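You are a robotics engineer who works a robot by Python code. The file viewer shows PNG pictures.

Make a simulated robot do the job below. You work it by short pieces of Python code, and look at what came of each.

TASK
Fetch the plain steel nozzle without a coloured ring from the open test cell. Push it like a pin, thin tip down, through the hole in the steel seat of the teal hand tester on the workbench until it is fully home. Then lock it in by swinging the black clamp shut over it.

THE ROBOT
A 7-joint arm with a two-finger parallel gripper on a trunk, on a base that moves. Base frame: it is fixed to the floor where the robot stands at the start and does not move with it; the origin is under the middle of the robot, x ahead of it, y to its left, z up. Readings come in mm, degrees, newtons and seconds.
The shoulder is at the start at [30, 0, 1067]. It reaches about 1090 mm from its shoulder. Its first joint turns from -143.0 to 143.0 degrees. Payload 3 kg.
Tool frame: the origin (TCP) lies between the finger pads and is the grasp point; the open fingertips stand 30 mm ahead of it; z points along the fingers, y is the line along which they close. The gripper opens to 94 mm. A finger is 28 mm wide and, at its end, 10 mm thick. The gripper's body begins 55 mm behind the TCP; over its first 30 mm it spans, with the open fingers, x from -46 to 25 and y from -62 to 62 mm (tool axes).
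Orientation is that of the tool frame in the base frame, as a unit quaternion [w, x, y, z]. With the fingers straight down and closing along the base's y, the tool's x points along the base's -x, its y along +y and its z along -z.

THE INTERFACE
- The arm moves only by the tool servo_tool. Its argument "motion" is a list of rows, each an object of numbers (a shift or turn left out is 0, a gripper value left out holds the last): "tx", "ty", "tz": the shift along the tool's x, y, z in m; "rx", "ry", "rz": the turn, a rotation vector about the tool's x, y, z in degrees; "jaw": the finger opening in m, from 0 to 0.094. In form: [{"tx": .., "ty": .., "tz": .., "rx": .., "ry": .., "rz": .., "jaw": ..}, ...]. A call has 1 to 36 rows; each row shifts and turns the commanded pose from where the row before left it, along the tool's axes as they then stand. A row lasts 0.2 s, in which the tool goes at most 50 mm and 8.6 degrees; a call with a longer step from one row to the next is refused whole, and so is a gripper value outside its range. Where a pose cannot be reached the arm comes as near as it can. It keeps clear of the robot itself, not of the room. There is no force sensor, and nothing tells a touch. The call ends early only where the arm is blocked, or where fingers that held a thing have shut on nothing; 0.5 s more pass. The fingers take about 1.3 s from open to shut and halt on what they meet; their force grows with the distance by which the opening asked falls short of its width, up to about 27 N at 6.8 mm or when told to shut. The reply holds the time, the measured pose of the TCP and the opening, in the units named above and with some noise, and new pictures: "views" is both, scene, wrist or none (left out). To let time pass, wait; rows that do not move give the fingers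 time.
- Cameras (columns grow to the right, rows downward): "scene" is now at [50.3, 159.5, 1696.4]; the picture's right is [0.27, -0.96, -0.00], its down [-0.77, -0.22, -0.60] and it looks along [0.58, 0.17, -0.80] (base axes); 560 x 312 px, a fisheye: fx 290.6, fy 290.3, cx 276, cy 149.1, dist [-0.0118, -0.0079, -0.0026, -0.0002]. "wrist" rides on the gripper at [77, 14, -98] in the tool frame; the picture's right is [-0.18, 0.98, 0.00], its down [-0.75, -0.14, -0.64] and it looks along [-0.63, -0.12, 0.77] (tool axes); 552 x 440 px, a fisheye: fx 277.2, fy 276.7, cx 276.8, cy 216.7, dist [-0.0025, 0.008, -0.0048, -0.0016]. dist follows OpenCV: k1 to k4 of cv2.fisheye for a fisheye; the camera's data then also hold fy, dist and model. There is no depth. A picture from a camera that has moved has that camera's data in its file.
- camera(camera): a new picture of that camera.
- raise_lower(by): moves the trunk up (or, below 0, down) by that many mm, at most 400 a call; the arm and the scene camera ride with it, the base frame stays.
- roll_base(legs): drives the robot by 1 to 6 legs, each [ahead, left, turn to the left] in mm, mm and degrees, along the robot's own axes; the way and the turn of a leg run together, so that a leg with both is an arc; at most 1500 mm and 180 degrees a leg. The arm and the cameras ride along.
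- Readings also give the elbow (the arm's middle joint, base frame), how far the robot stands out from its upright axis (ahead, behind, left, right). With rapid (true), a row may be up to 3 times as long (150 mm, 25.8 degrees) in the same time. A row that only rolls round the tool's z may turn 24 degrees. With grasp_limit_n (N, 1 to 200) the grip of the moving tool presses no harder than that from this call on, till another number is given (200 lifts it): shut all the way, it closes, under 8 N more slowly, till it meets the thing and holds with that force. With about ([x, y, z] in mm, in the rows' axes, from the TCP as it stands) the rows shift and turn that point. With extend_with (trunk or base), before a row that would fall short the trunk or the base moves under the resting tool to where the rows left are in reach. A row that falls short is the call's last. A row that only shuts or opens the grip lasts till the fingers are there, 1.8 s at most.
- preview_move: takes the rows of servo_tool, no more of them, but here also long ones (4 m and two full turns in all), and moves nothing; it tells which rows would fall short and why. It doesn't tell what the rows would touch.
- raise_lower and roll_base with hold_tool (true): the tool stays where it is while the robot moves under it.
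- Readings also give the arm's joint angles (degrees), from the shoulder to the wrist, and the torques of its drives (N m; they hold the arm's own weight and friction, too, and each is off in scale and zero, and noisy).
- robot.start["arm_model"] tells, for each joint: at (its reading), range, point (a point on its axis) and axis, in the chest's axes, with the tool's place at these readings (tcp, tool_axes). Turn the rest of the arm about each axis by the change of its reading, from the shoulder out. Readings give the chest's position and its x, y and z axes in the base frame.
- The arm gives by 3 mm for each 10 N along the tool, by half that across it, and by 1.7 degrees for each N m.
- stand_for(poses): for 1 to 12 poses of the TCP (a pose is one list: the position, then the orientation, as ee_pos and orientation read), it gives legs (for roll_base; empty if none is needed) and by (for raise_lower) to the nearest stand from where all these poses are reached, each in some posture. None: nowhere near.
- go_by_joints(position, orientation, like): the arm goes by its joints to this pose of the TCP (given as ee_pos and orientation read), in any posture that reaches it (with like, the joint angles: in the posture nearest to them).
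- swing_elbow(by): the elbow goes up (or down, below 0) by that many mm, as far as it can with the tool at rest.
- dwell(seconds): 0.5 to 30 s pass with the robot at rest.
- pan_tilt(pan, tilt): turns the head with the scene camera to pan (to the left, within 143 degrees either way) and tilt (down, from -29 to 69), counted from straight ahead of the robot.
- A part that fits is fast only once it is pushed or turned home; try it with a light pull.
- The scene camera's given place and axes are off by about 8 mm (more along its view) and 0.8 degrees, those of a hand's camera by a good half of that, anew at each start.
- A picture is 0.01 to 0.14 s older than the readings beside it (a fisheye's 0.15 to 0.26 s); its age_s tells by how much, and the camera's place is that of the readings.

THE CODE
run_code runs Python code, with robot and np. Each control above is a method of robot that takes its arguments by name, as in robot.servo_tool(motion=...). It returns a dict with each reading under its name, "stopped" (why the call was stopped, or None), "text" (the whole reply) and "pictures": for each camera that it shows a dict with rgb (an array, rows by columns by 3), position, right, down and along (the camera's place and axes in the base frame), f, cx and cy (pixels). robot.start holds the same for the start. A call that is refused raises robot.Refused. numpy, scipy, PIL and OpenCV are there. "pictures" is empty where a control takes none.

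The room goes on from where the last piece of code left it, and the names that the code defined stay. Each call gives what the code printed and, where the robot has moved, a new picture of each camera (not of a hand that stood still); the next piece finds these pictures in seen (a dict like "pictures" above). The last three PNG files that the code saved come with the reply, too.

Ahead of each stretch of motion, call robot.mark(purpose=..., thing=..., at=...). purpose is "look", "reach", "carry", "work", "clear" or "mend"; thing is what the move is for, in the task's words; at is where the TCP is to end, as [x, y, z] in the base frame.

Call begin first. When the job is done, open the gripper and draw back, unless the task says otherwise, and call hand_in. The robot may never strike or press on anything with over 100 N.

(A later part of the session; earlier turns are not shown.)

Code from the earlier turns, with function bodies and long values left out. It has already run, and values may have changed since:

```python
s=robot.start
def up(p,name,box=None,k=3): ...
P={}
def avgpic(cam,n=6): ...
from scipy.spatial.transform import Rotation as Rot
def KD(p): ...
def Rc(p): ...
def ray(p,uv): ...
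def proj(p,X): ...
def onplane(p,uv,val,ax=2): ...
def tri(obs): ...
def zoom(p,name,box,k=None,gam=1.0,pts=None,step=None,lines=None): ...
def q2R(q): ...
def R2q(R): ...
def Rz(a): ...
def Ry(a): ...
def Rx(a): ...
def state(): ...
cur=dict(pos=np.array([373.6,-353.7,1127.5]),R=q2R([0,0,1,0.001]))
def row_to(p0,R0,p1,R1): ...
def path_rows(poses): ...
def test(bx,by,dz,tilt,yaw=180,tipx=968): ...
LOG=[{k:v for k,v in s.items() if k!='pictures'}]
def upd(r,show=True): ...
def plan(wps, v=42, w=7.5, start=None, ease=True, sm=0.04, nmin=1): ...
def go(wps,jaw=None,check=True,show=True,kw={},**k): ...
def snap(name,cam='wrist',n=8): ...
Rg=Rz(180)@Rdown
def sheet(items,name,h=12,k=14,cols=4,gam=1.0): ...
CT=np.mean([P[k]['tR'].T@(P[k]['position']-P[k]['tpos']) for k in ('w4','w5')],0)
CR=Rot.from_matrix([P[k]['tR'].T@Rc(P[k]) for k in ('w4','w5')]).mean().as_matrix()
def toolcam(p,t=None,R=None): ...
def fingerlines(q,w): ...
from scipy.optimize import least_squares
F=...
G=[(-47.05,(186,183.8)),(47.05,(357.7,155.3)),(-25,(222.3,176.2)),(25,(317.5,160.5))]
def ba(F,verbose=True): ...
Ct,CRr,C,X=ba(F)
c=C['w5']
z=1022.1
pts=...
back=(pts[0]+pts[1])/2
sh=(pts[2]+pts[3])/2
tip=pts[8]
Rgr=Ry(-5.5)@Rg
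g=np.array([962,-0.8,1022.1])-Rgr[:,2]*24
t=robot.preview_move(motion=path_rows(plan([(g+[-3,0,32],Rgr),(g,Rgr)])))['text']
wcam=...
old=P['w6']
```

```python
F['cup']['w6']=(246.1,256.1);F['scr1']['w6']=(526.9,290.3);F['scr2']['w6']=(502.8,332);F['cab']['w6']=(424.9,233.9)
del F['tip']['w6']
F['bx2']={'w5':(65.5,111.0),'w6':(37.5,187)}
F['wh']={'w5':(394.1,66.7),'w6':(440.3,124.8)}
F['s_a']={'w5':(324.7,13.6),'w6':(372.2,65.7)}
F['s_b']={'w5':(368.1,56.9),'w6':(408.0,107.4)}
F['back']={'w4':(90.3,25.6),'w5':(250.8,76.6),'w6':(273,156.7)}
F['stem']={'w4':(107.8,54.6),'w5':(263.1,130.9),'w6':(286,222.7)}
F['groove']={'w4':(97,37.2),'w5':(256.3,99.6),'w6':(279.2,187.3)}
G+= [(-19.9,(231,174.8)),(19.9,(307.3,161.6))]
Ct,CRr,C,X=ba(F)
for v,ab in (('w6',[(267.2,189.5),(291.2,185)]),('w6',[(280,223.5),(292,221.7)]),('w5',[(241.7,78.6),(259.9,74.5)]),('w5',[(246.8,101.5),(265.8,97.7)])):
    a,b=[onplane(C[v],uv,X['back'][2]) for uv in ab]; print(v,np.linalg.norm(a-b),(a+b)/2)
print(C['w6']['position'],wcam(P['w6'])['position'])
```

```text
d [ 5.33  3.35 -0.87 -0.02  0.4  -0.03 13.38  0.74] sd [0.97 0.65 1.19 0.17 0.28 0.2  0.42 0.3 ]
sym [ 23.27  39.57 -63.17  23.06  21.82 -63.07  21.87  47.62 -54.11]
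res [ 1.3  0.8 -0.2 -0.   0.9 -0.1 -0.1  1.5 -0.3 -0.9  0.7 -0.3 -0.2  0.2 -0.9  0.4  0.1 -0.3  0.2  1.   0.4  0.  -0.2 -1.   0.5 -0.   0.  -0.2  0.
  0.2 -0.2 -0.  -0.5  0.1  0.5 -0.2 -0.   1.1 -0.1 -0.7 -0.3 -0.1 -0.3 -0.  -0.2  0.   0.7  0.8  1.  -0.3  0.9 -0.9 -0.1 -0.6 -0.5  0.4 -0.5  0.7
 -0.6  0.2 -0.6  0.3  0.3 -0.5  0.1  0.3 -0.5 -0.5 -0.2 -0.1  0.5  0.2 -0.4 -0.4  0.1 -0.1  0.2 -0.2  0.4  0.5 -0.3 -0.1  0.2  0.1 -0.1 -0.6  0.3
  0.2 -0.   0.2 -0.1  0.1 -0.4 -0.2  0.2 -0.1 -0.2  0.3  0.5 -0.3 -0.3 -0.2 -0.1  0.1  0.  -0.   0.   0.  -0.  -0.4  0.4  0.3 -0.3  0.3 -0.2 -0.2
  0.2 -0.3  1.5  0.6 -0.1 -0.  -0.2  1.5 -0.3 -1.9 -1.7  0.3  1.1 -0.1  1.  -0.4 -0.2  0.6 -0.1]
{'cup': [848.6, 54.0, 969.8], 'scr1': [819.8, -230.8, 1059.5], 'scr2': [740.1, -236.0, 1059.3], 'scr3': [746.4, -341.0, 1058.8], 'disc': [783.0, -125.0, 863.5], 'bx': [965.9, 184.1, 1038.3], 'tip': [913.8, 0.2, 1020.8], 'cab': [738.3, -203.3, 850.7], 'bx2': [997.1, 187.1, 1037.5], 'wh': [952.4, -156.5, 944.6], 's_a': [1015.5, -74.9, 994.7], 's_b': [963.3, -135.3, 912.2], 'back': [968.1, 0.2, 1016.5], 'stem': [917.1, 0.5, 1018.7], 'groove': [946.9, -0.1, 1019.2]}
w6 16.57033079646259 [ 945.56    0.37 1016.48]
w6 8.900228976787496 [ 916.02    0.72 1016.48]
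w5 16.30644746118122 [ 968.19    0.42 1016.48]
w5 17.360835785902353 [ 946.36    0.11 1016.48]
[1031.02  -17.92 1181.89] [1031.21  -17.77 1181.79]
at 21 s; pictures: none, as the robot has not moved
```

```python
g=np.array([962.3,0.2,1017.6])-Rgr[:,2]*24
robot.mark(purpose="reach", thing="plain steel nozzle", at=g.tolist())
r=go([(g,Rgr)],v=14)
print(g)
snap('w7'); c7=wcam(P['w7'])
zoom(P['w7'],'a.png',(215,150,345,290),gam=.7,pts=proj(c7,np.array([X['back'],X['groove'],X['stem']])))
print({k:proj(c7,v).round(1) for k,v in X.items()})
```

```text
stopped: None | time_s: 22.2 | ee_pos: [959.7, 0.6, 1042.0] | orientation: [0.0, 0.999, 0.0, 0.048] | opening: 39.8 | joint angles: [-14.7, 29.9, 2.1, 0.8, -1.0, 27.1, -169.5] | joint torques: [-1.72, -21.24, 0.27, -2.21, -0.1, -0.32, -0.13] | elbow: [713.7, -38.5, 1339.2] | joints allow a turn about the tool's z of: [340.0, 0.0] | trunk travel left (down, up): [-260.0, 130.0] | robot x, y, heading: [194.7, -143.3, 0.2] | stands out: [858.0, 297.0, 269.0, 269.0] | chest position: [199.1, -143.3, 1245.8] | chest axes: [[1.0, -0.0015, -0.0033], [0.0014, 1.0, -0.0015], [0.0033, 0.0015, 1.0]] | head pan, tilt: [-0.1, 49.9]
[ 960.      0.2  1041.49]
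a.png u=214.5+X/7, v=149.5+Y/7
{'cup': array([241.3, 281.9]), 'scr1': array([540.8, 317. ]), 'scr2': array([511.9, 355.6]), 'scr3': array([566.5, 325. ]), 'disc': array([390.3, 239.1]), 'bx': array([ 32.1, 246.5]), 'tip': array([287. , 263.5]), 'cab': array([431.4, 248.2]), 'bx2': array([ 10.3, 212.5]), 'wh': array([457.7, 138.6]), 's_a': array([390.,  73.]), 's_b': array([421.4, 117.8]), 'back': array([270.3, 183.8]), 'stem': array([285.7, 257.5]), 'groove': array([278. , 219.1])}
at 22 s; pictures: scene, wrist, a.png
```

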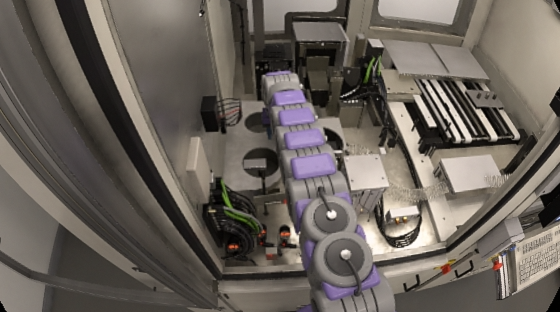

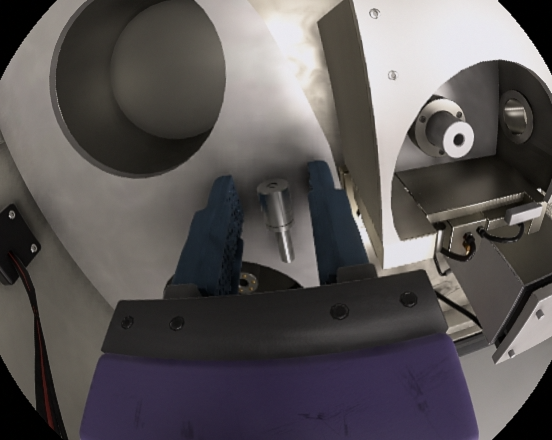

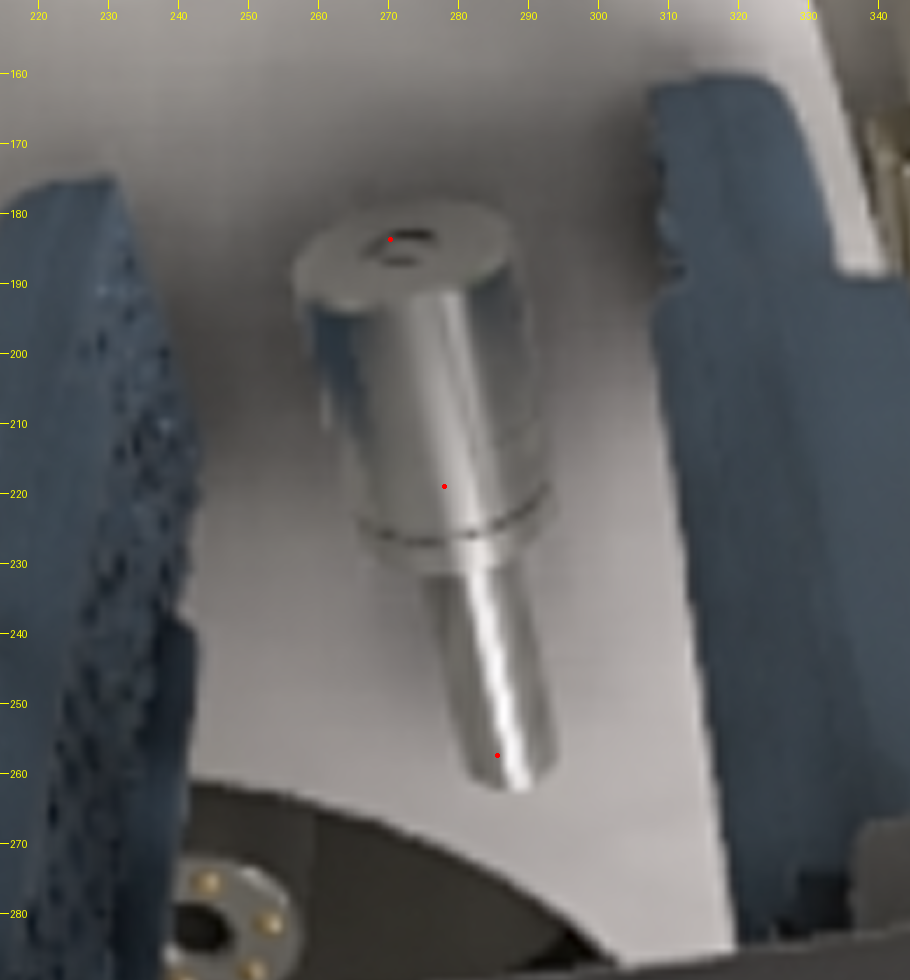

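```python
r=upd(robot.servo_tool(motion=[{'jaw':0}]))
snap('w8')
if 12<r['opening']<19:
    robot.mark(purpose="carry", thing="plain steel nozzle", at=[935,-8,1120])
    r=go([(cur['pos']+[-2,0,30],Rgr),([935,-8,1120],Rgr)],v=25)
    snap('w9')
    zoom(P['w9'],'b.png',(215,150,345,290),gam=.7)
zoom(P['w8'],'a.png',(215,150,345,290),gam=.7)
```

```text
stopped: None | time_s: 23.1 | ee_pos: [959.8, 0.1, 1042.0] | orientation: [0.0, 0.999, 0.0, 0.047] | opening: 15.5 | joint angles: [-14.7, 30.0, 2.1, 0.7, -0.9, 27.3, -169.5] | joint torques: [-1.42, -20.76, -0.6, -1.25, -0.17, -0.12, -0.1] | elbow: [715.1, -40.2, 1334.9] | joints allow a turn about the tool's z of: [340.0, 0.0] | trunk travel left (down, up): [-254.0, 136.0] | robot x, y, heading: [194.7, -143.3, 0.2] | stands out: [858.0, 297.0, 269.0, 269.0] | chest position: [198.9, -143.0, 1245.7] | chest axes: [[1.0, -0.0015, -0.0032], [0.0015, 1.0, -0.0017], [0.0032, 0.0017, 1.0]] | head pan, tilt: [-0.1, 49.9]
stopped: None | time_s: 25.3 | ee_pos: [934.5, -8.6, 1118.3] | orientation: [0.0, 0.999, 0.0, 0.048] | opening: 15.5 | joint angles: [-13.6, 24.5, 1.5, 6.0, -1.9, 25.6, -169.1] | joint torques: [-1.61, -24.51, -0.45, -4.06, -0.11, -0.31, -0.15] | elbow: [693.8, -50.1, 1429.6] | joints allow a turn about the tool's z of: [350.0, -10.0] | trunk travel left (down, up): [-254.0, 136.0] | robot x, y, heading: [194.7, -143.3, 0.2] | stands out: [832.0, 297.0, 269.0, 269.0] | chest position: [199.1, -143.3, 1245.7] | chest axes: [[1.0, -0.0015, -0.0033], [0.0015, 1.0, -0.0015], [0.0033, 0.0015, 1.0]] | head pan, tilt: [-0.1, 49.9]
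b.png u=214.5+X/7, v=149.5+Y/7
a.png u=214.5+X/7, v=149.5+Y/7
at 25 s; pictures: scene, wrist, b.png, a.png
```

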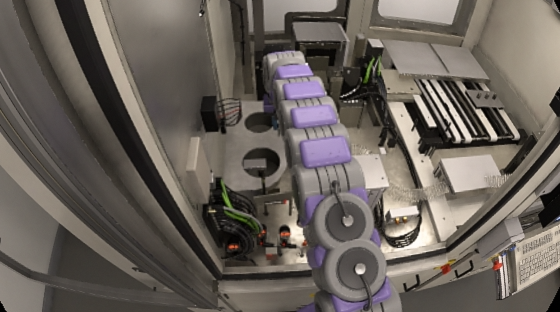

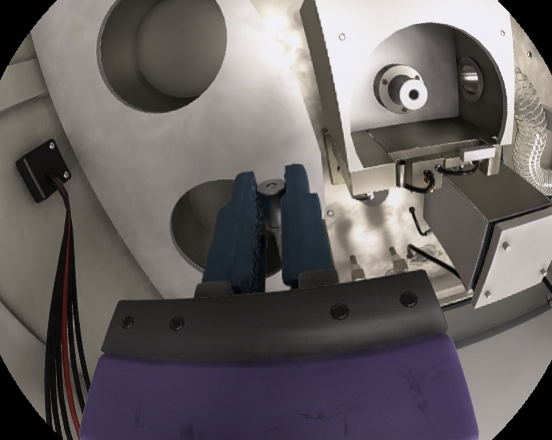

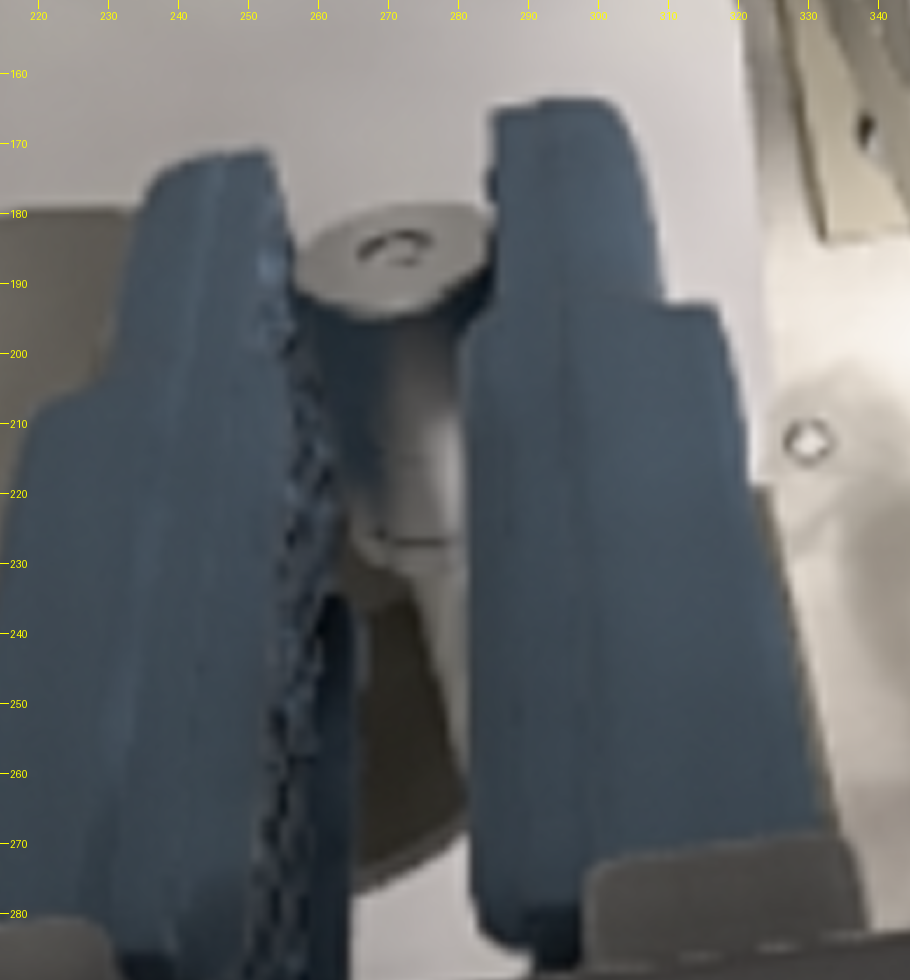

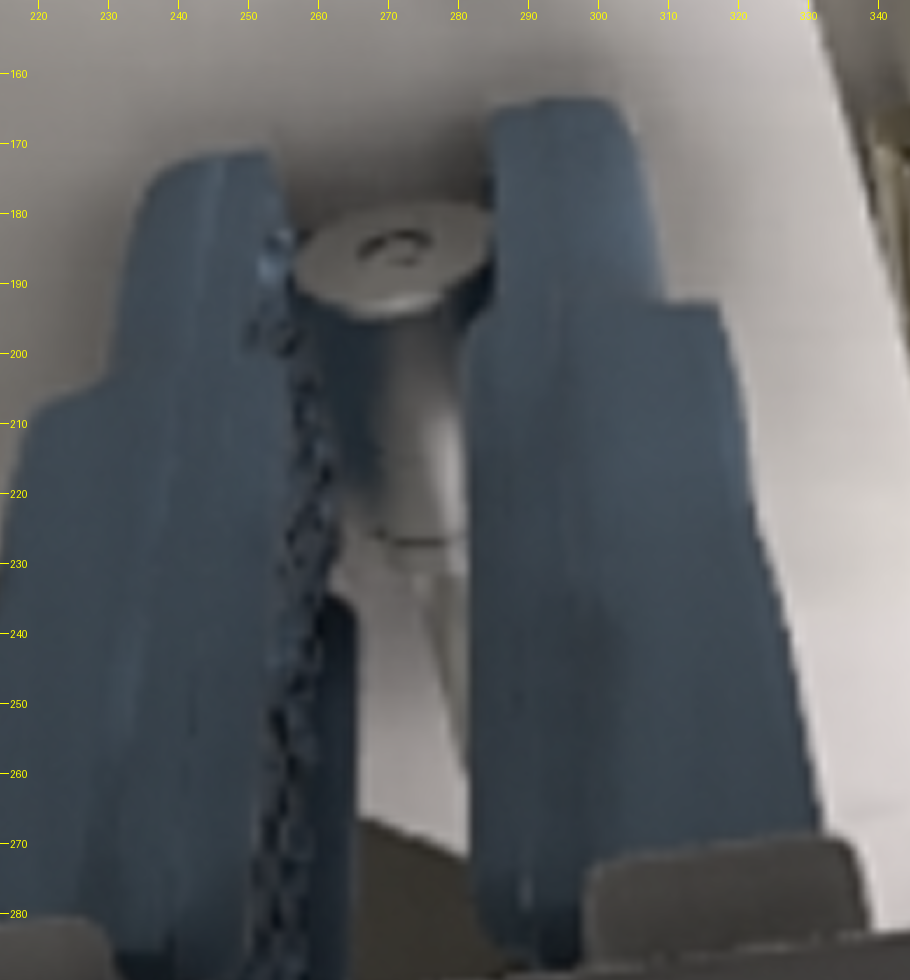

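```python
am=s['arm_model']
def fk(q,L,full=False):
    p=np.array([L[9],L[10],-84.1]); R=Rz(-q[0]); H=[p.copy()]
    def adv(d):
        nonlocal p; p=p+R[:,2]*d; H.append(p.copy())
    for i in range(3): adv(L[0] if i==0 else L[1]); R=R@Ry(q[1])
    for i in range(2): adv(L[2] if i==0 else L[3]); R=R@Rx(q[2])
    for i in range(4): adv(L[4] if i==0 else L[5]); R=R@Ry(q[3])
    R=R@Rz(q[4])
    for i in range(3): adv(L[6] if i==0 else L[7]); R=R@Ry(q[5])
    R=R@Rz(q[6]); adv(L[8])
    return (p,R,np.array(H)) if full else (p,R)
def chest(l): return np.array(l['chest position']),np.array(l['chest axes']).T
def resL(L):
    o=[]
    for l in LOG:
        c,A=chest(l); o.append(c+A@fk(l['joint angles'],L)[0]-l['ee_pos'])
    p,R,H=fk(am['at'],L,True)
    o+=[H[1:4].mean(0)-am['point'][1],H[4:6].mean(0)-am['point'][2],H[6:10].mean(0)-am['point'][3],H[10:13].mean(0)-am['point'][5],p-am['tcp'],(L-L0)*.01]
    return np.concatenate(o)
L0=np.array([120,100,60,80,80,80,90,60,130,30,0.])
so=least_squares(resL,L0); LL=so.x; print(LL,so.fun.round(0))
for l in LOG[-3:]:
    c,A=chest(l); print(Rot.from_matrix((A@fk(l['joint angles'],LL)[1]).T@q2R(l['orientation'])).as_rotvec(degrees=True))
```

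```text
[115.43  60.97 120.96  -1.89  55.24  79.84  53.98 119.44 144.84  41.91 -11.24] [ 14.  -8.   0.  15. -10.   2.   6.   1.  -3.   9.   2.  -3.   8.   2.  -4.   1.  -8.  -2.   0. -11.   2.  -0. -13.   5.  -2. -12.   2.  -1. -12.
   1.  -0.   0. -42.   9.  -3.   2. -51.  61. -15. -22.  23.  55.  15. -11.  -1.  -0.  -0.   1.  -1.  -0.  -0.  -0.   1.   0.   0.  -0.]
[-0.01 -0.19  0.02]
[0.02 0.2  0.  ]
[ 0.02 -0.08  0.04]
at 25 s; pictures: none, as the robot has not moved
```

```python
def resL(L):
    o=[]
    for l in LOG:
        c,A=chest(l); o.append(c+A@fk(l['joint angles'],L)[0]-l['ee_pos'])
    p,R,H=fk(am['at'],L,True)
    o+=[H[3]-am['point'][1],H[5]-am['point'][2],H[9]-am['point'][3],H[12]-am['point'][5],p-am['tcp'],(L-L0)*.1]
    return np.concatenate(o)
L0=np.array([87,68,68,68,68,68,130,62,195,28,1.])
so=least_squares(resL,L0); LL=so.x; print(LL,np.abs(so.fun).max())
lo=np.array(am['range'])[:,0]; hi=np.array(am['range'])[:,1]
def ik(p,R,q0,wq=.05):
    f=lambda q:np.r_[fk(q,LL)[0]-p,Rot.from_matrix(fk(q,LL)[1].T@R).as_rotvec(degrees=True)*4,(q-q0)*wq*np.array([1,3,2,4,1,3,1])]
    so=least_squares(f,np.clip(q0,lo+.1,hi-.1),bounds=(lo,hi)); return so.x,np.linalg.norm(so.fun[:6])
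Rh=Ry(-90)@Rgr   # nozzle tip-down, fingers ahead (robot frame)
print(Rh)
for tp,yaw in [((650,0,-100),0),((650,0,-100),-20),((650,0,-100),20),((650,100,-100),0),((650,200,-100),0),((650,-150,-100),0),((750,100,-100),0),((750,100,-200),0),((750,100,0),0),((650,100,100),0),((550,100,50),0)]:
    q,e=ik(np.array(tp),Rz(yaw)@Rh,np.array([-10,12,0,28,0,-20,-165.])); print(tp,yaw,q.round(0),round(e,1))
```

```text
[ 88.89  66.2   65.85  70.02  71.57  66.97 132.94  67.61 196.06  29.41   0.64] 2.223643348257383
[[-0.1  0.   1. ]
 [-0.  -1.   0. ]
 [ 1.  -0.   0.1]]
(650, 0, -100) 0 [  -0.   20.   -5.   34.   10.  -37. -172.] 0.1
(650, 0, -100) -20 [ -16.   21.   -2.   32.   40.  -34. -172.] 0.1
(650, 0, -100) 20 [  20.   20.  -13.   32.  -17.  -37. -172.] 0.1
(650, 100, -100) 0 [ -17.   21.   -3.   33.   23.  -36. -172.] 0.1
(650, 200, -100) 0 [ -29.   21.   -6.   30.   41.  -32. -172.] 0.1
(650, -150, -100) 0 [  27.   20.  -10.   32.   -8.  -36. -172.] 0.1
(750, 100, -100) 0 [   1.   22.  -18.   26.   34.  -28. -172.] 0.3
(750, 100, -200) 0 [   4.   27.  -17.   24.   29.  -30. -172.] 23.0
(750, 100, 0) 0 [  -5.   18.  -13.   28.   28.  -26. -172.] 0.1
(650, 100, 100) 0 [ -16.   10.   -8.   35.   25.  -27. -172.] 0.0
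(550, 100, 50) 0 [ -32.   14.  -25.   37.   67.  -23. -148.] 46.0
at 25 s; pictures: none, as the robot has not moved
```

```python
wps=[([905,-15,1200],Ry(-18)@Rgr),([880,-5,1320],Rz(-4)@Rh)]
q=np.array(cur['r']['joint angles']); c,A=chest(cur['r'])
for p_,R_ in plan(wps,v=35,w=7)[1::2]:
    q,e=ik(A.T@(p_-c),A.T@R_,q); H=c+fk(q,LL,True)[2]@A.T
    print(q.round(0),round(e,1),'post',np.linalg.norm(H-[750,30,1160],axis=1).min().round(),'ymax',H[:,1].max().round())
robot.mark(purpose="carry", thing="plain steel nozzle", at=[880,-5,1320])
r=go(wps,v=35,w=7)
```

```text
[ -14.   23.    2.    8.   -3.   23. -169.] 0.0 post 187.0 ymax -10.0
[ -13.   17.    1.   16.   -7.   15. -164.] 0.1 post 168.0 ymax -14.0
[ -10.   14.   -4.   21.   -9.    8. -155.] 0.1 post 168.0 ymax -12.0
[  -5.   12.  -14.   24.   -3.    1. -146.] 0.1 post 172.0 ymax -6.0
[  -2.   10.  -24.   26.   13.   -5. -143.] 0.1 post 179.0 ymax 35.0
[  -4.   10.  -31.   28.   34.   -9. -146.] 0.1 post 187.0 ymax 66.0
[  -7.   11.  -35.   29.   53.  -14. -152.] 0.0 post 169.0 ymax 83.0
[  -7.   12.  -36.   30.   62.  -17. -156.] 0.0 post 157.0 ymax 89.0
stopped: None | time_s: 28.7 | ee_pos: [881.0, -4.8, 1320.2] | orientation: [0.027, 0.671, -0.022, 0.741] | opening: 15.5 | joint angles: [-7.3, 12.0, -36.3, 29.5, 62.7, -16.8, -155.9] | joint torques: [-1.26, -18.02, 3.35, -0.09, 0.53, -1.47, -0.09] | elbow: [473.3, 81.7, 1422.8] | joints allow a turn about the tool's z of: [360.0, -10.0] | trunk travel left (down, up): [-254.0, 136.0] | robot x, y, heading: [194.7, -143.4, 0.2] | stands out: [718.0, 297.0, 304.0, 269.0] | chest position: [197.2, -143.0, 1249.8] | chest axes: [[1.0, -0.0015, -0.0022], [0.0015, 1.0, -0.0021], [0.0022, 0.0021, 1.0]] | head pan, tilt: [-0.1, 49.9]
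at 29 s; pictures: scene, wrist
```

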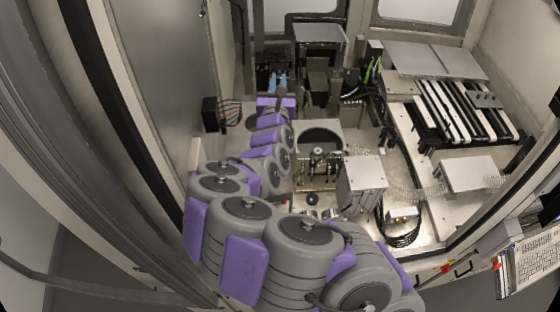

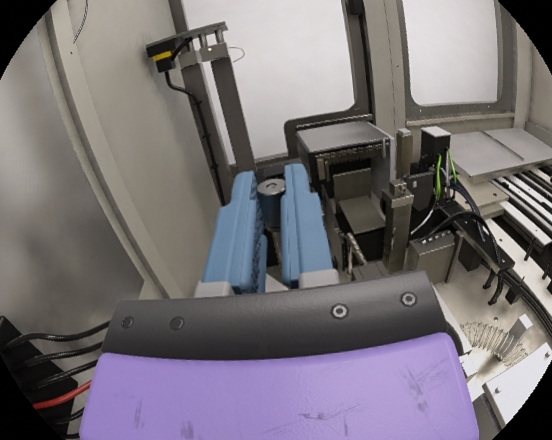

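```python
snap('w10')
robot.mark(purpose="look", thing="way to the workbench", at=cur['pos'].tolist())
r=upd(robot.pan_tilt(pan=-130,tilt=48),False)
P['s5']=avgpic('scene',3)
zoom(P['s5'],'a.png',(0,0,560,312),k=2,gam=.8)
zoom(P['w10'],'b.png',(215,150,345,290),gam=.7)
```

```text
a.png u=-0.5+X/2, v=-0.5+Y/2
b.png u=214.5+X/7, v=149.5+Y/7
at 31 s; pictures: scene, wrist, a.png, b.png
```

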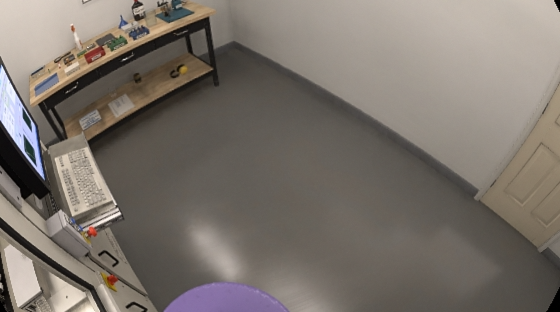

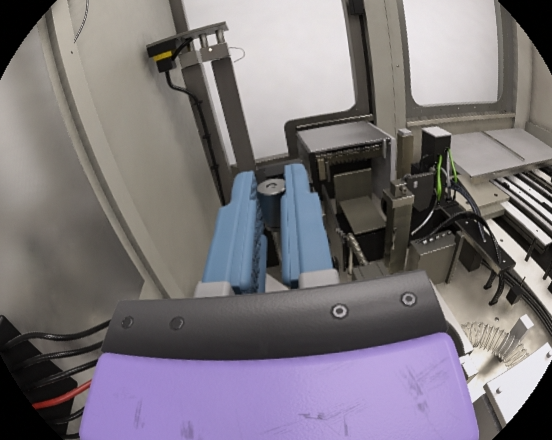

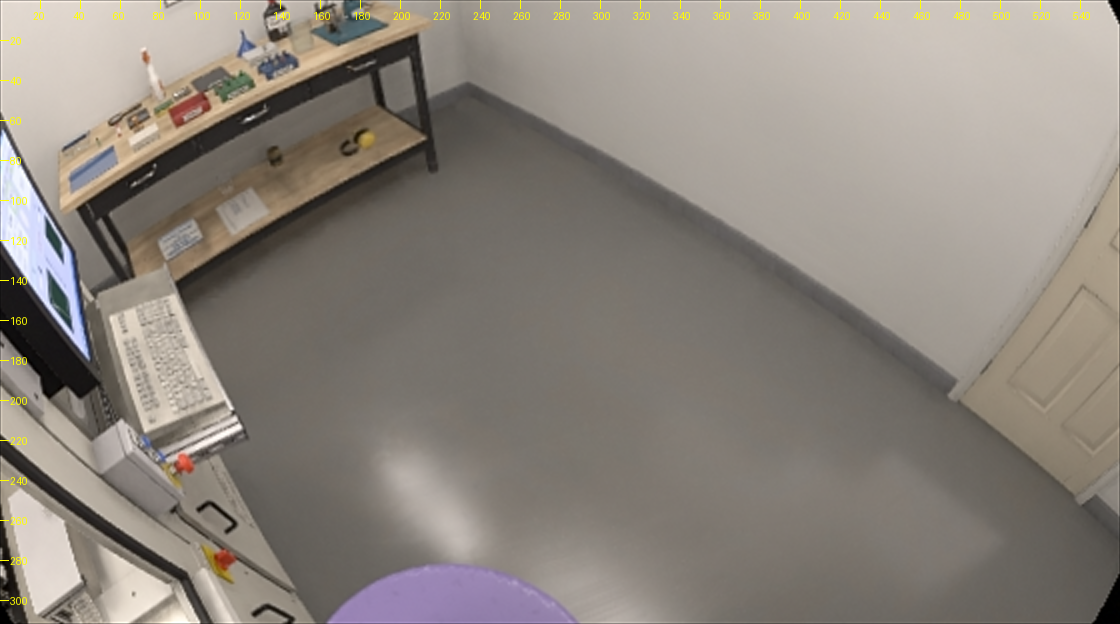

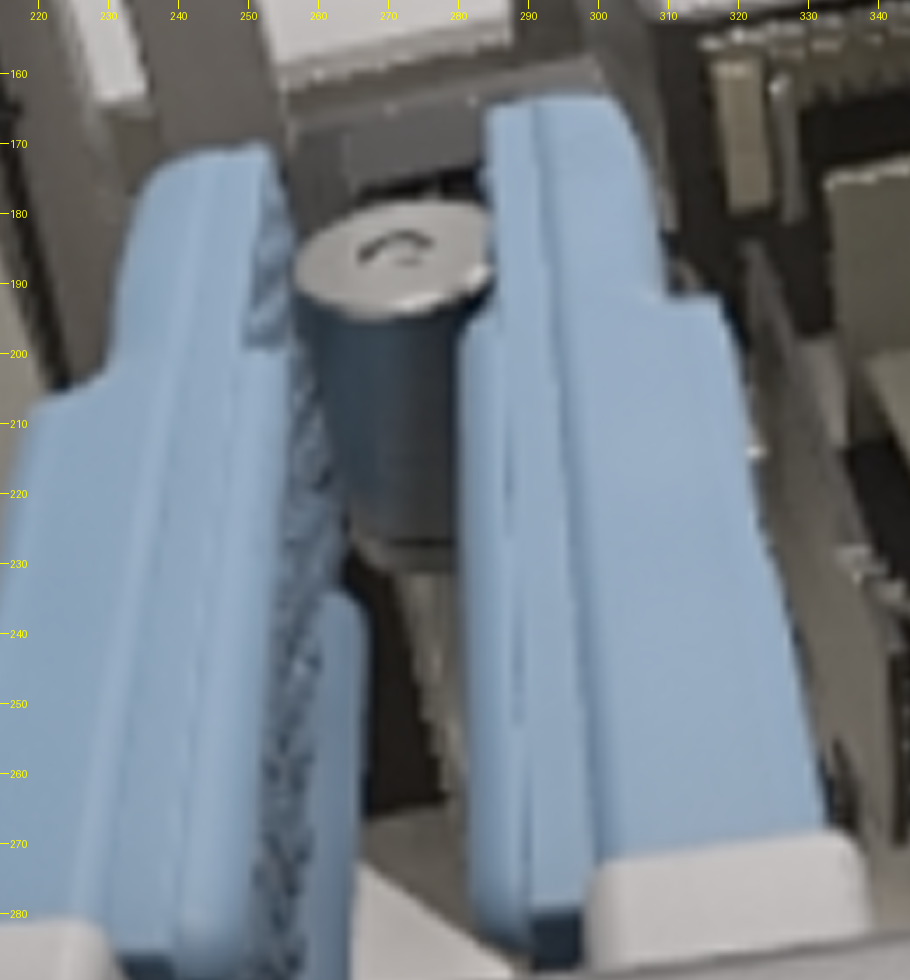

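```python
print(onplane(P['s5'],(216,85),0),onplane(P['s5'],(123,217),820),onplane(P['s5'],(174,14),900))
robot.mark(purpose="carry", thing="plain steel nozzle", at=[-730,-2200,1320])
r=upd(robot.pan_tilt(pan=0,tilt=36),False)
r=upd(robot.roll_base(legs=[[-850,-380,0],[615,-950,-90]]))
P['s6']=avgpic('scene',8); snap('w11')
zoom(P['s6'],'a.png',(0,0,560,312),k=3,gam=.8)
zoom(P['w11'],'b.png',(0,0,552,440),k=2,gam=.8)
```

```text
[-1047.28 -2464.15     0.  ] [ 274.98 -867.34  820.  ] [ -776.61 -2582.86   900.  ]
stopped: None | time_s: 44.2 | ee_pos: [-775.1, -2204.5, 1318.9] | orientation: [0.55, 0.451, -0.498, 0.496] | opening: 15.5 | joint angles: [-10.4, 12.4, -31.4, 30.0, 58.4, -18.5, -158.8] | joint torques: [-1.08, -17.54, 2.65, -0.1, 0.57, -1.38, -0.14] | elbow: [-676.6, -1806.4, 1441.0] | trunk travel left (down, up): [-257.0, 133.0] | robot x, y, heading: [-896.3, -1514.5, -91.8] | stands out: [717.0, 287.0, 305.0, 263.0] | chest position: [-893.2, -1517.4, 1249.7] | chest axes: [[-0.0326, -0.9995, -0.0023], [0.9995, -0.0326, -0.0018], [0.0017, -0.0023, 1.0]] | head pan, tilt: [0.1, 36.0] | cut short: leg 2
a.png u=-0.5+X/3, v=-0.5+Y/3
b.png u=-0.5+X/2, v=-0.5+Y/2
at 44 s; pictures: scene, wrist, a.png, b.png
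```

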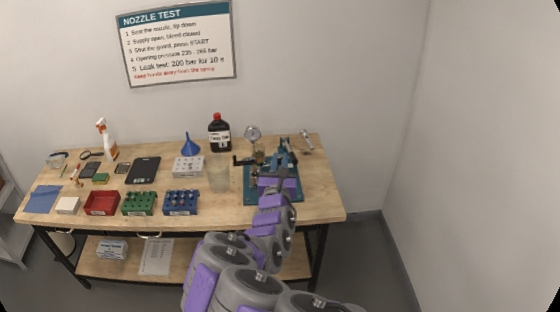

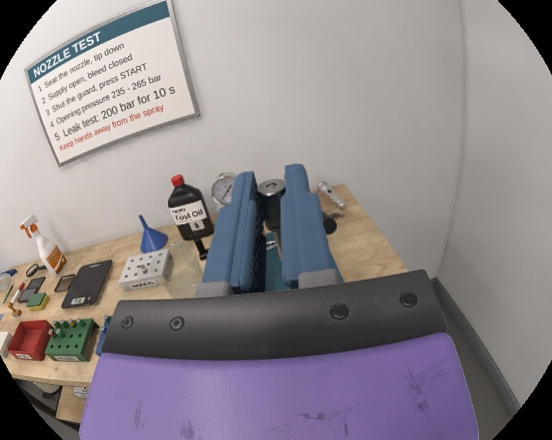

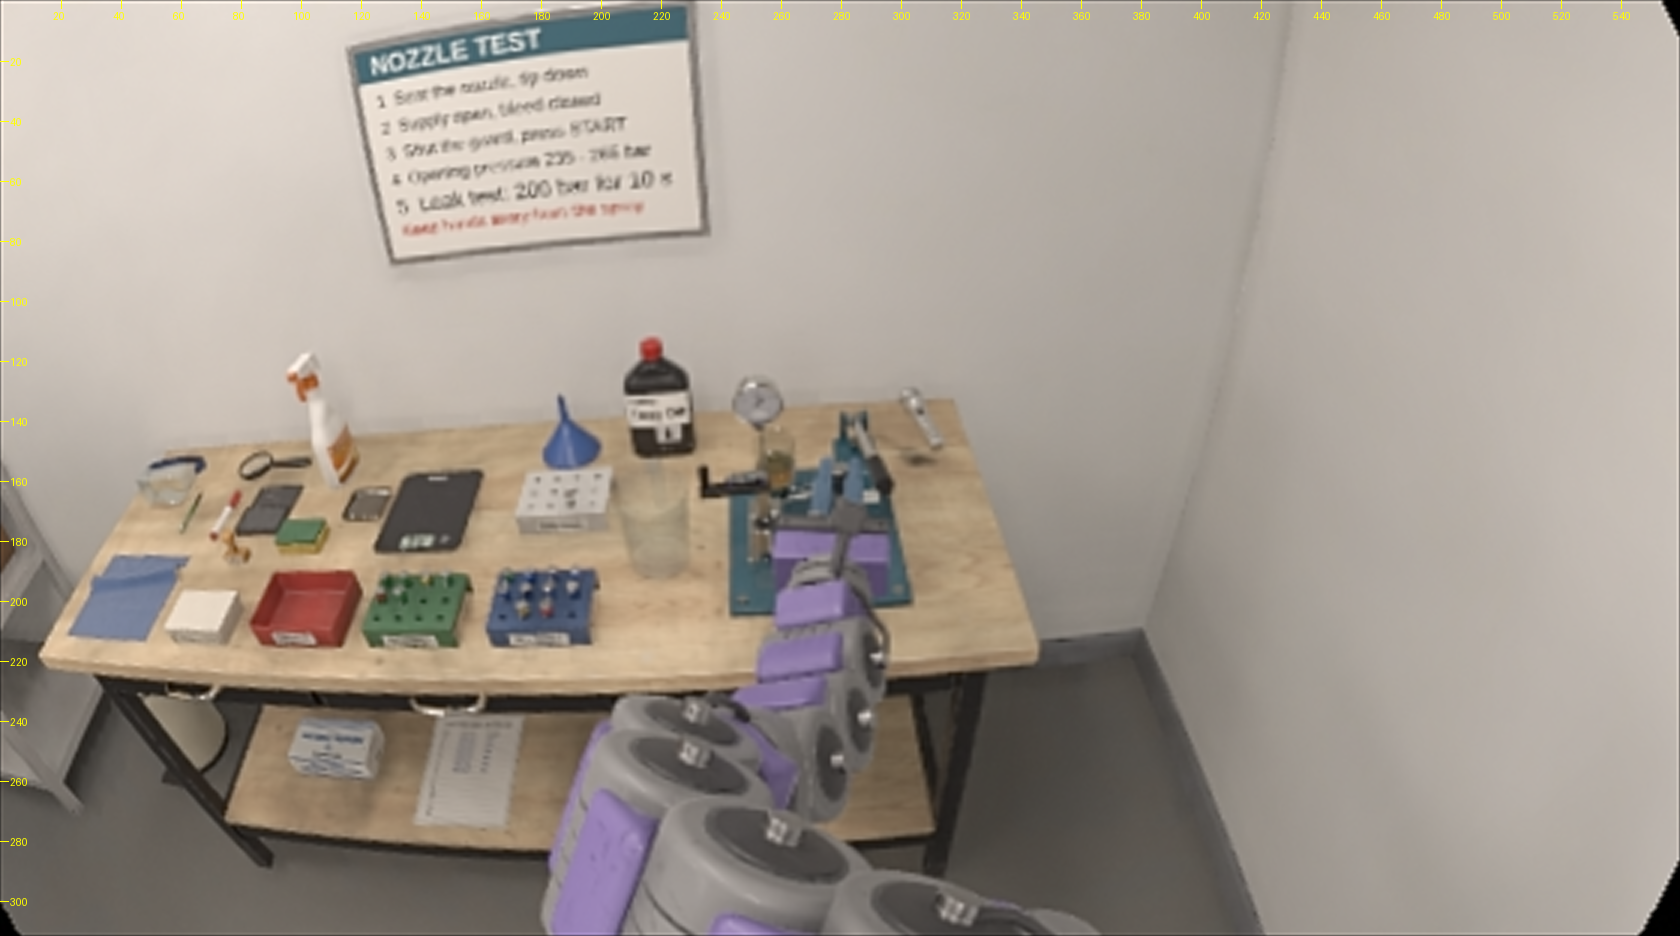

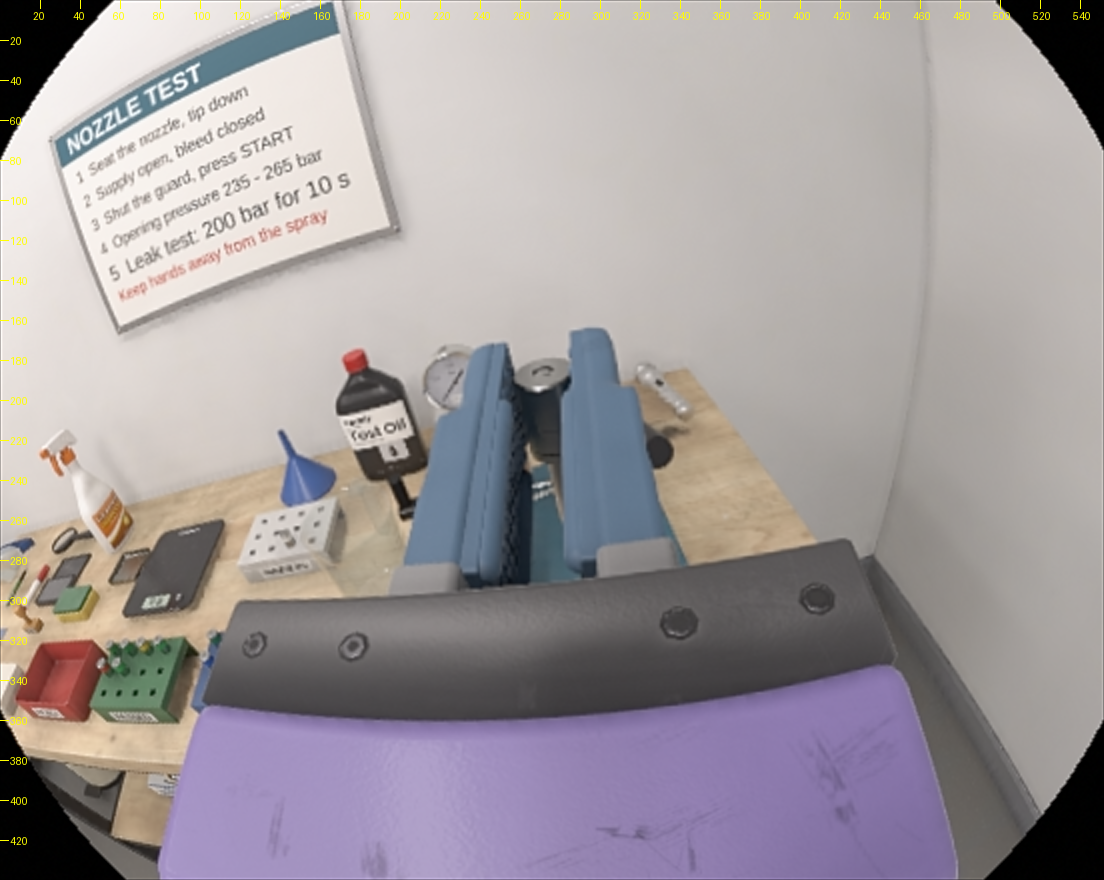

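```python
zoom(P['s6'],'a.png',(200,105,325,215),gam=.8)
c11=wcam(P['w11'])
for n,o in {'cap':[(P['s6'],(216.7,115.5)),(P['s2'],(348.7,85.5)),(c11,(177.5,180))],
 'gauge':[(P['s6'],(252,133)),(P['s2'],(373.3,87.5))],
 'knobtop':[(P['s6'],(234,155.5)),(P['s2'],(366,95.3))],
 'plateFL':[(P['s6'],(243,203)),(P['s2'],(368.5,118.5))],
 'plateFR':[(P['s6'],(303.5,199.5)),(P['s2'],(396,119))],
 'benchFR':[(P['s6'],(346,215)),(P['s2'],(415.5,125.5))],
 'benchFL':[(P['s6'],(13,218)),(P['s2'],(218.5,123))],
 'handle':[(P['s6'],(295,162)),(P['s2'],(396.5,92.3)),(c11,(329,225))],
 'funnel':[(P['s6'],(186.3,131.7)),(P['s2'],(330.5,93.3)),(c11,(140,215))]}.items(): print(n,tri(o))
```

```text
a.png u=199.5+X/9, v=104.5+Y/9
cap (array([ -503.21, -2805.04,  1130.97]), [array([-0.7,  1.7]), array([0.1, 0.8]), array([-0.5, -5.5])])
gauge (array([ -692.66, -2564.44,  1188.21]), [array([0.6, 0.5]), array([-0.2, -0.2])])
knobtop (array([ -617.89, -2507.83,  1121.38]), [array([0.1, 0.1]), array([-0.1, -0.1])])
plateFL (array([ -645.08, -2432.03,   925.6 ]), [array([0.3, 0.2]), array([-0.2, -0.1])])
plateFR (array([ -904.8 , -2429.03,   939.25]), [array([1.6, 0.8]), array([-0.7, -0.3])])
benchFR (array([-1080.23, -2354.65,   912.61]), [array([2. , 0.6]), array([-0.9, -0.2])])
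benchFL (array([  681.4 , -2272.65,   884.98]), [array([-0.6, -0.7]), array([0.3, 0.5])])
handle (array([ -839.23, -2337.8 ,  1211.69]), [array([-1.,  2.]), array([-1.2, -0.4]), array([11.5, -4.5])])
funnel (array([ -327.71, -2819.46,  1037.43]), [array([-1. ,  0.9]), array([0.4, 0.7]), array([-0.4, -3.7])])
at 44 s; pictures: a.png
```

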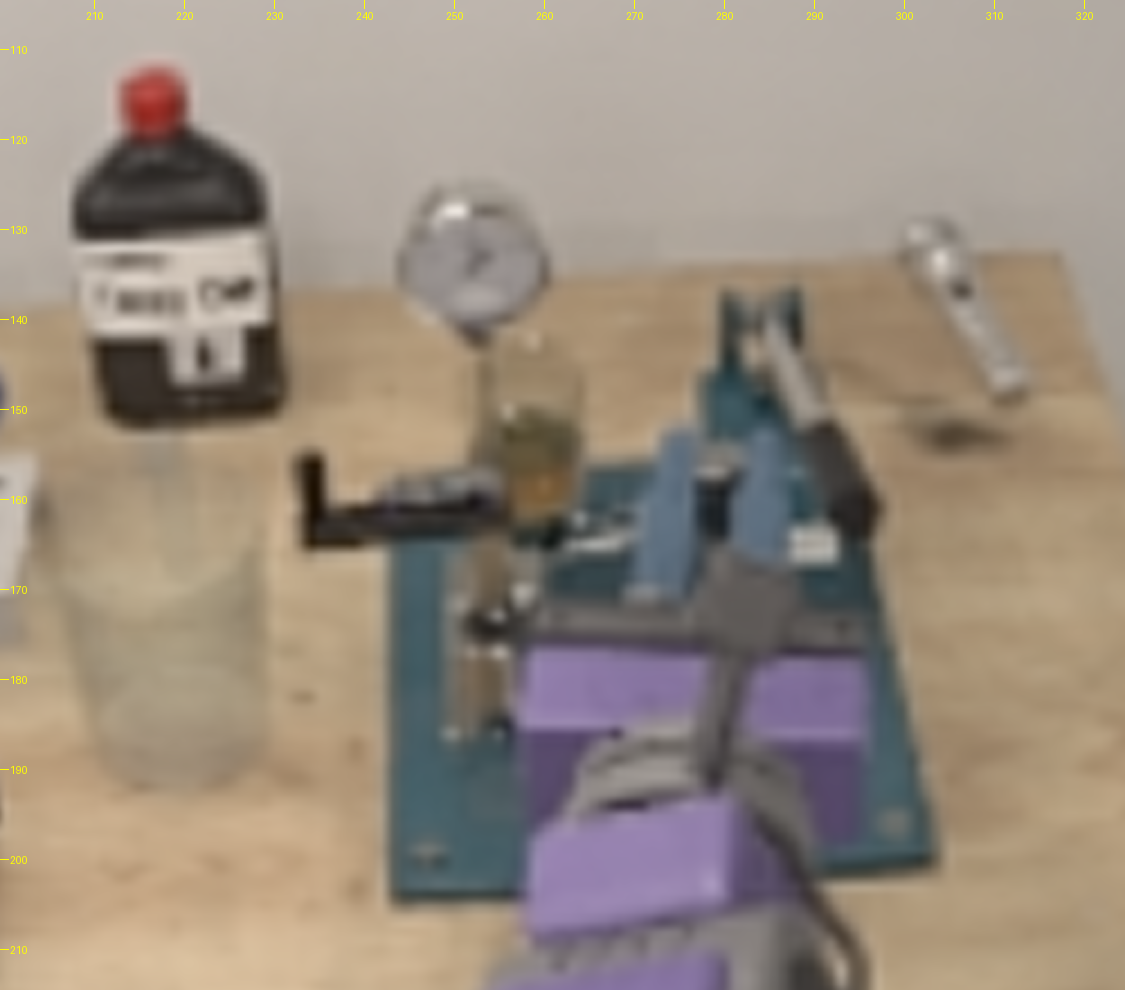

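```python
Rt=lambda yaw:Rz(yaw)@Rh
def sim(wps,dc=(0,0,0),q=None,every=1):
    q=np.array(cur['r']['joint angles']) if q is None else q; c,A=chest(cur['r']); c=c+dc
    for p_,R_ in wps:
        q,e=ik(A.T@(np.array(p_)-c),A.T@R_,q); H=c+fk(q,LL,True)[2]@A.T
        print(np.round(p_),q.round(0),round(e,1),'elbow',H[9].round(),'zmin',H[5:,2].min().round())
sim([([-690,-2225,1120],Rt(-100))],(0,0,-200))
sim([([-700,-2360,1120],Rt(-100)),([-712,-2466,1110],Rt(-100)),([-712,-2466,1060],Rt(-100)),([-612,-2500,1110],Rt(-135)),([-700,-2420,1110],Rt(-90))],(-5,-150,-200))
robot.mark(purpose="carry", thing="plain steel nozzle", at=[-685,-2215,1110])
upd(robot.raise_lower(by=-200))
snap('w12'); P['s7']=avgpic('scene',8)
r=go([([-685,-2215,1110],Rt(-100))],v=30)
snap('w13'); P['s8']=avgpic('scene',8)
zoom(P['w12'],'a.png',(100,20,420,300),gam=.8)
zoom(P['w13'],'b.png',(100,20,420,300),gam=.8)
u=proj(P['s8'],np.array([-740,-2500,1050])); zoom(P['s8'],'c.png',(u[0]-60,u[1]-55,u[0]+60,u[1]+55),gam=.8)
```

```text
[ -690 -2225  1120] [  -8.   13.  -34.   26.   72.  -16. -172.] 26.5 elbow [ -649. -1801.  1234.] zmin 1102.0
[ -700 -2360  1120] [ -11.   13.  -35.   27.   75.  -16. -172.] 20.3 elbow [ -647. -1938.  1233.] zmin 1101.0
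[ -712 -2466  1110] [   4.   16.  -30.   22.   53.  -17. -172.] 52.9 elbow [ -719. -2032.  1238.] zmin 1096.0
[ -712 -2466  1060] [   1.   18.  -27.   23.   50.  -19. -172.] 54.9 elbow [ -719. -2048.  1211.] zmin 1048.0
[ -612 -2500  1110] [ -18.   19.  -15.   22.   58.  -22. -172.] 205.6 elbow [ -671. -2047.  1227.] zmin 1064.0
[ -700 -2420  1110] [   1.   15.  -33.   23.   57.  -17. -172.] 7.9 elbow [ -693. -2003.  1231.] zmin 1092.0
stopped: None | time_s: 48.1 | ee_pos: [-776.8, -2204.2, 1122.8] | orientation: [0.55, 0.452, -0.497, 0.496] | opening: 15.5 | joint angles: [-9.1, 13.0, -33.3, 29.8, 61.1, -18.4, -157.7] | joint torques: [-1.66, -17.37, 2.74, -0.02, 0.62, -1.43, -0.15] | elbow: [-677.1, -1809.2, 1243.4] | out of reach, approached as far as the arm can: row 1 | trunk travel left (down, up): [-75.0, 315.0] | robot x, y, heading: [-896.4, -1514.4, -91.8] | stands out: [717.0, 287.0, 305.0, 263.0] | chest position: [-892.9, -1517.1, 1067.5] | chest axes: [[-0.0325, -0.9995, -0.0022], [0.9995, -0.0325, -0.002], [0.002, -0.0023, 1.0]] | head pan, tilt: [0.1, 36.0]
PREVIEW would fall short: row 3, 4, 5 (row 3: joint 7 at its end (1 is at the shoulder); short by 14.0 mm and 1.0 degrees; another posture of the arm reaches the last pose; with extend_with the robot looks for a place from which the rows are in reach)
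a.png u=99.5+X/3, v=19.5+Y/3
b.png u=99.5+X/3, v=19.5+Y/3
c.png u=203.5+X/9, v=76.5+Y/9
at 48 s; pictures: scene, wrist, a.png, b.png, c.png
```

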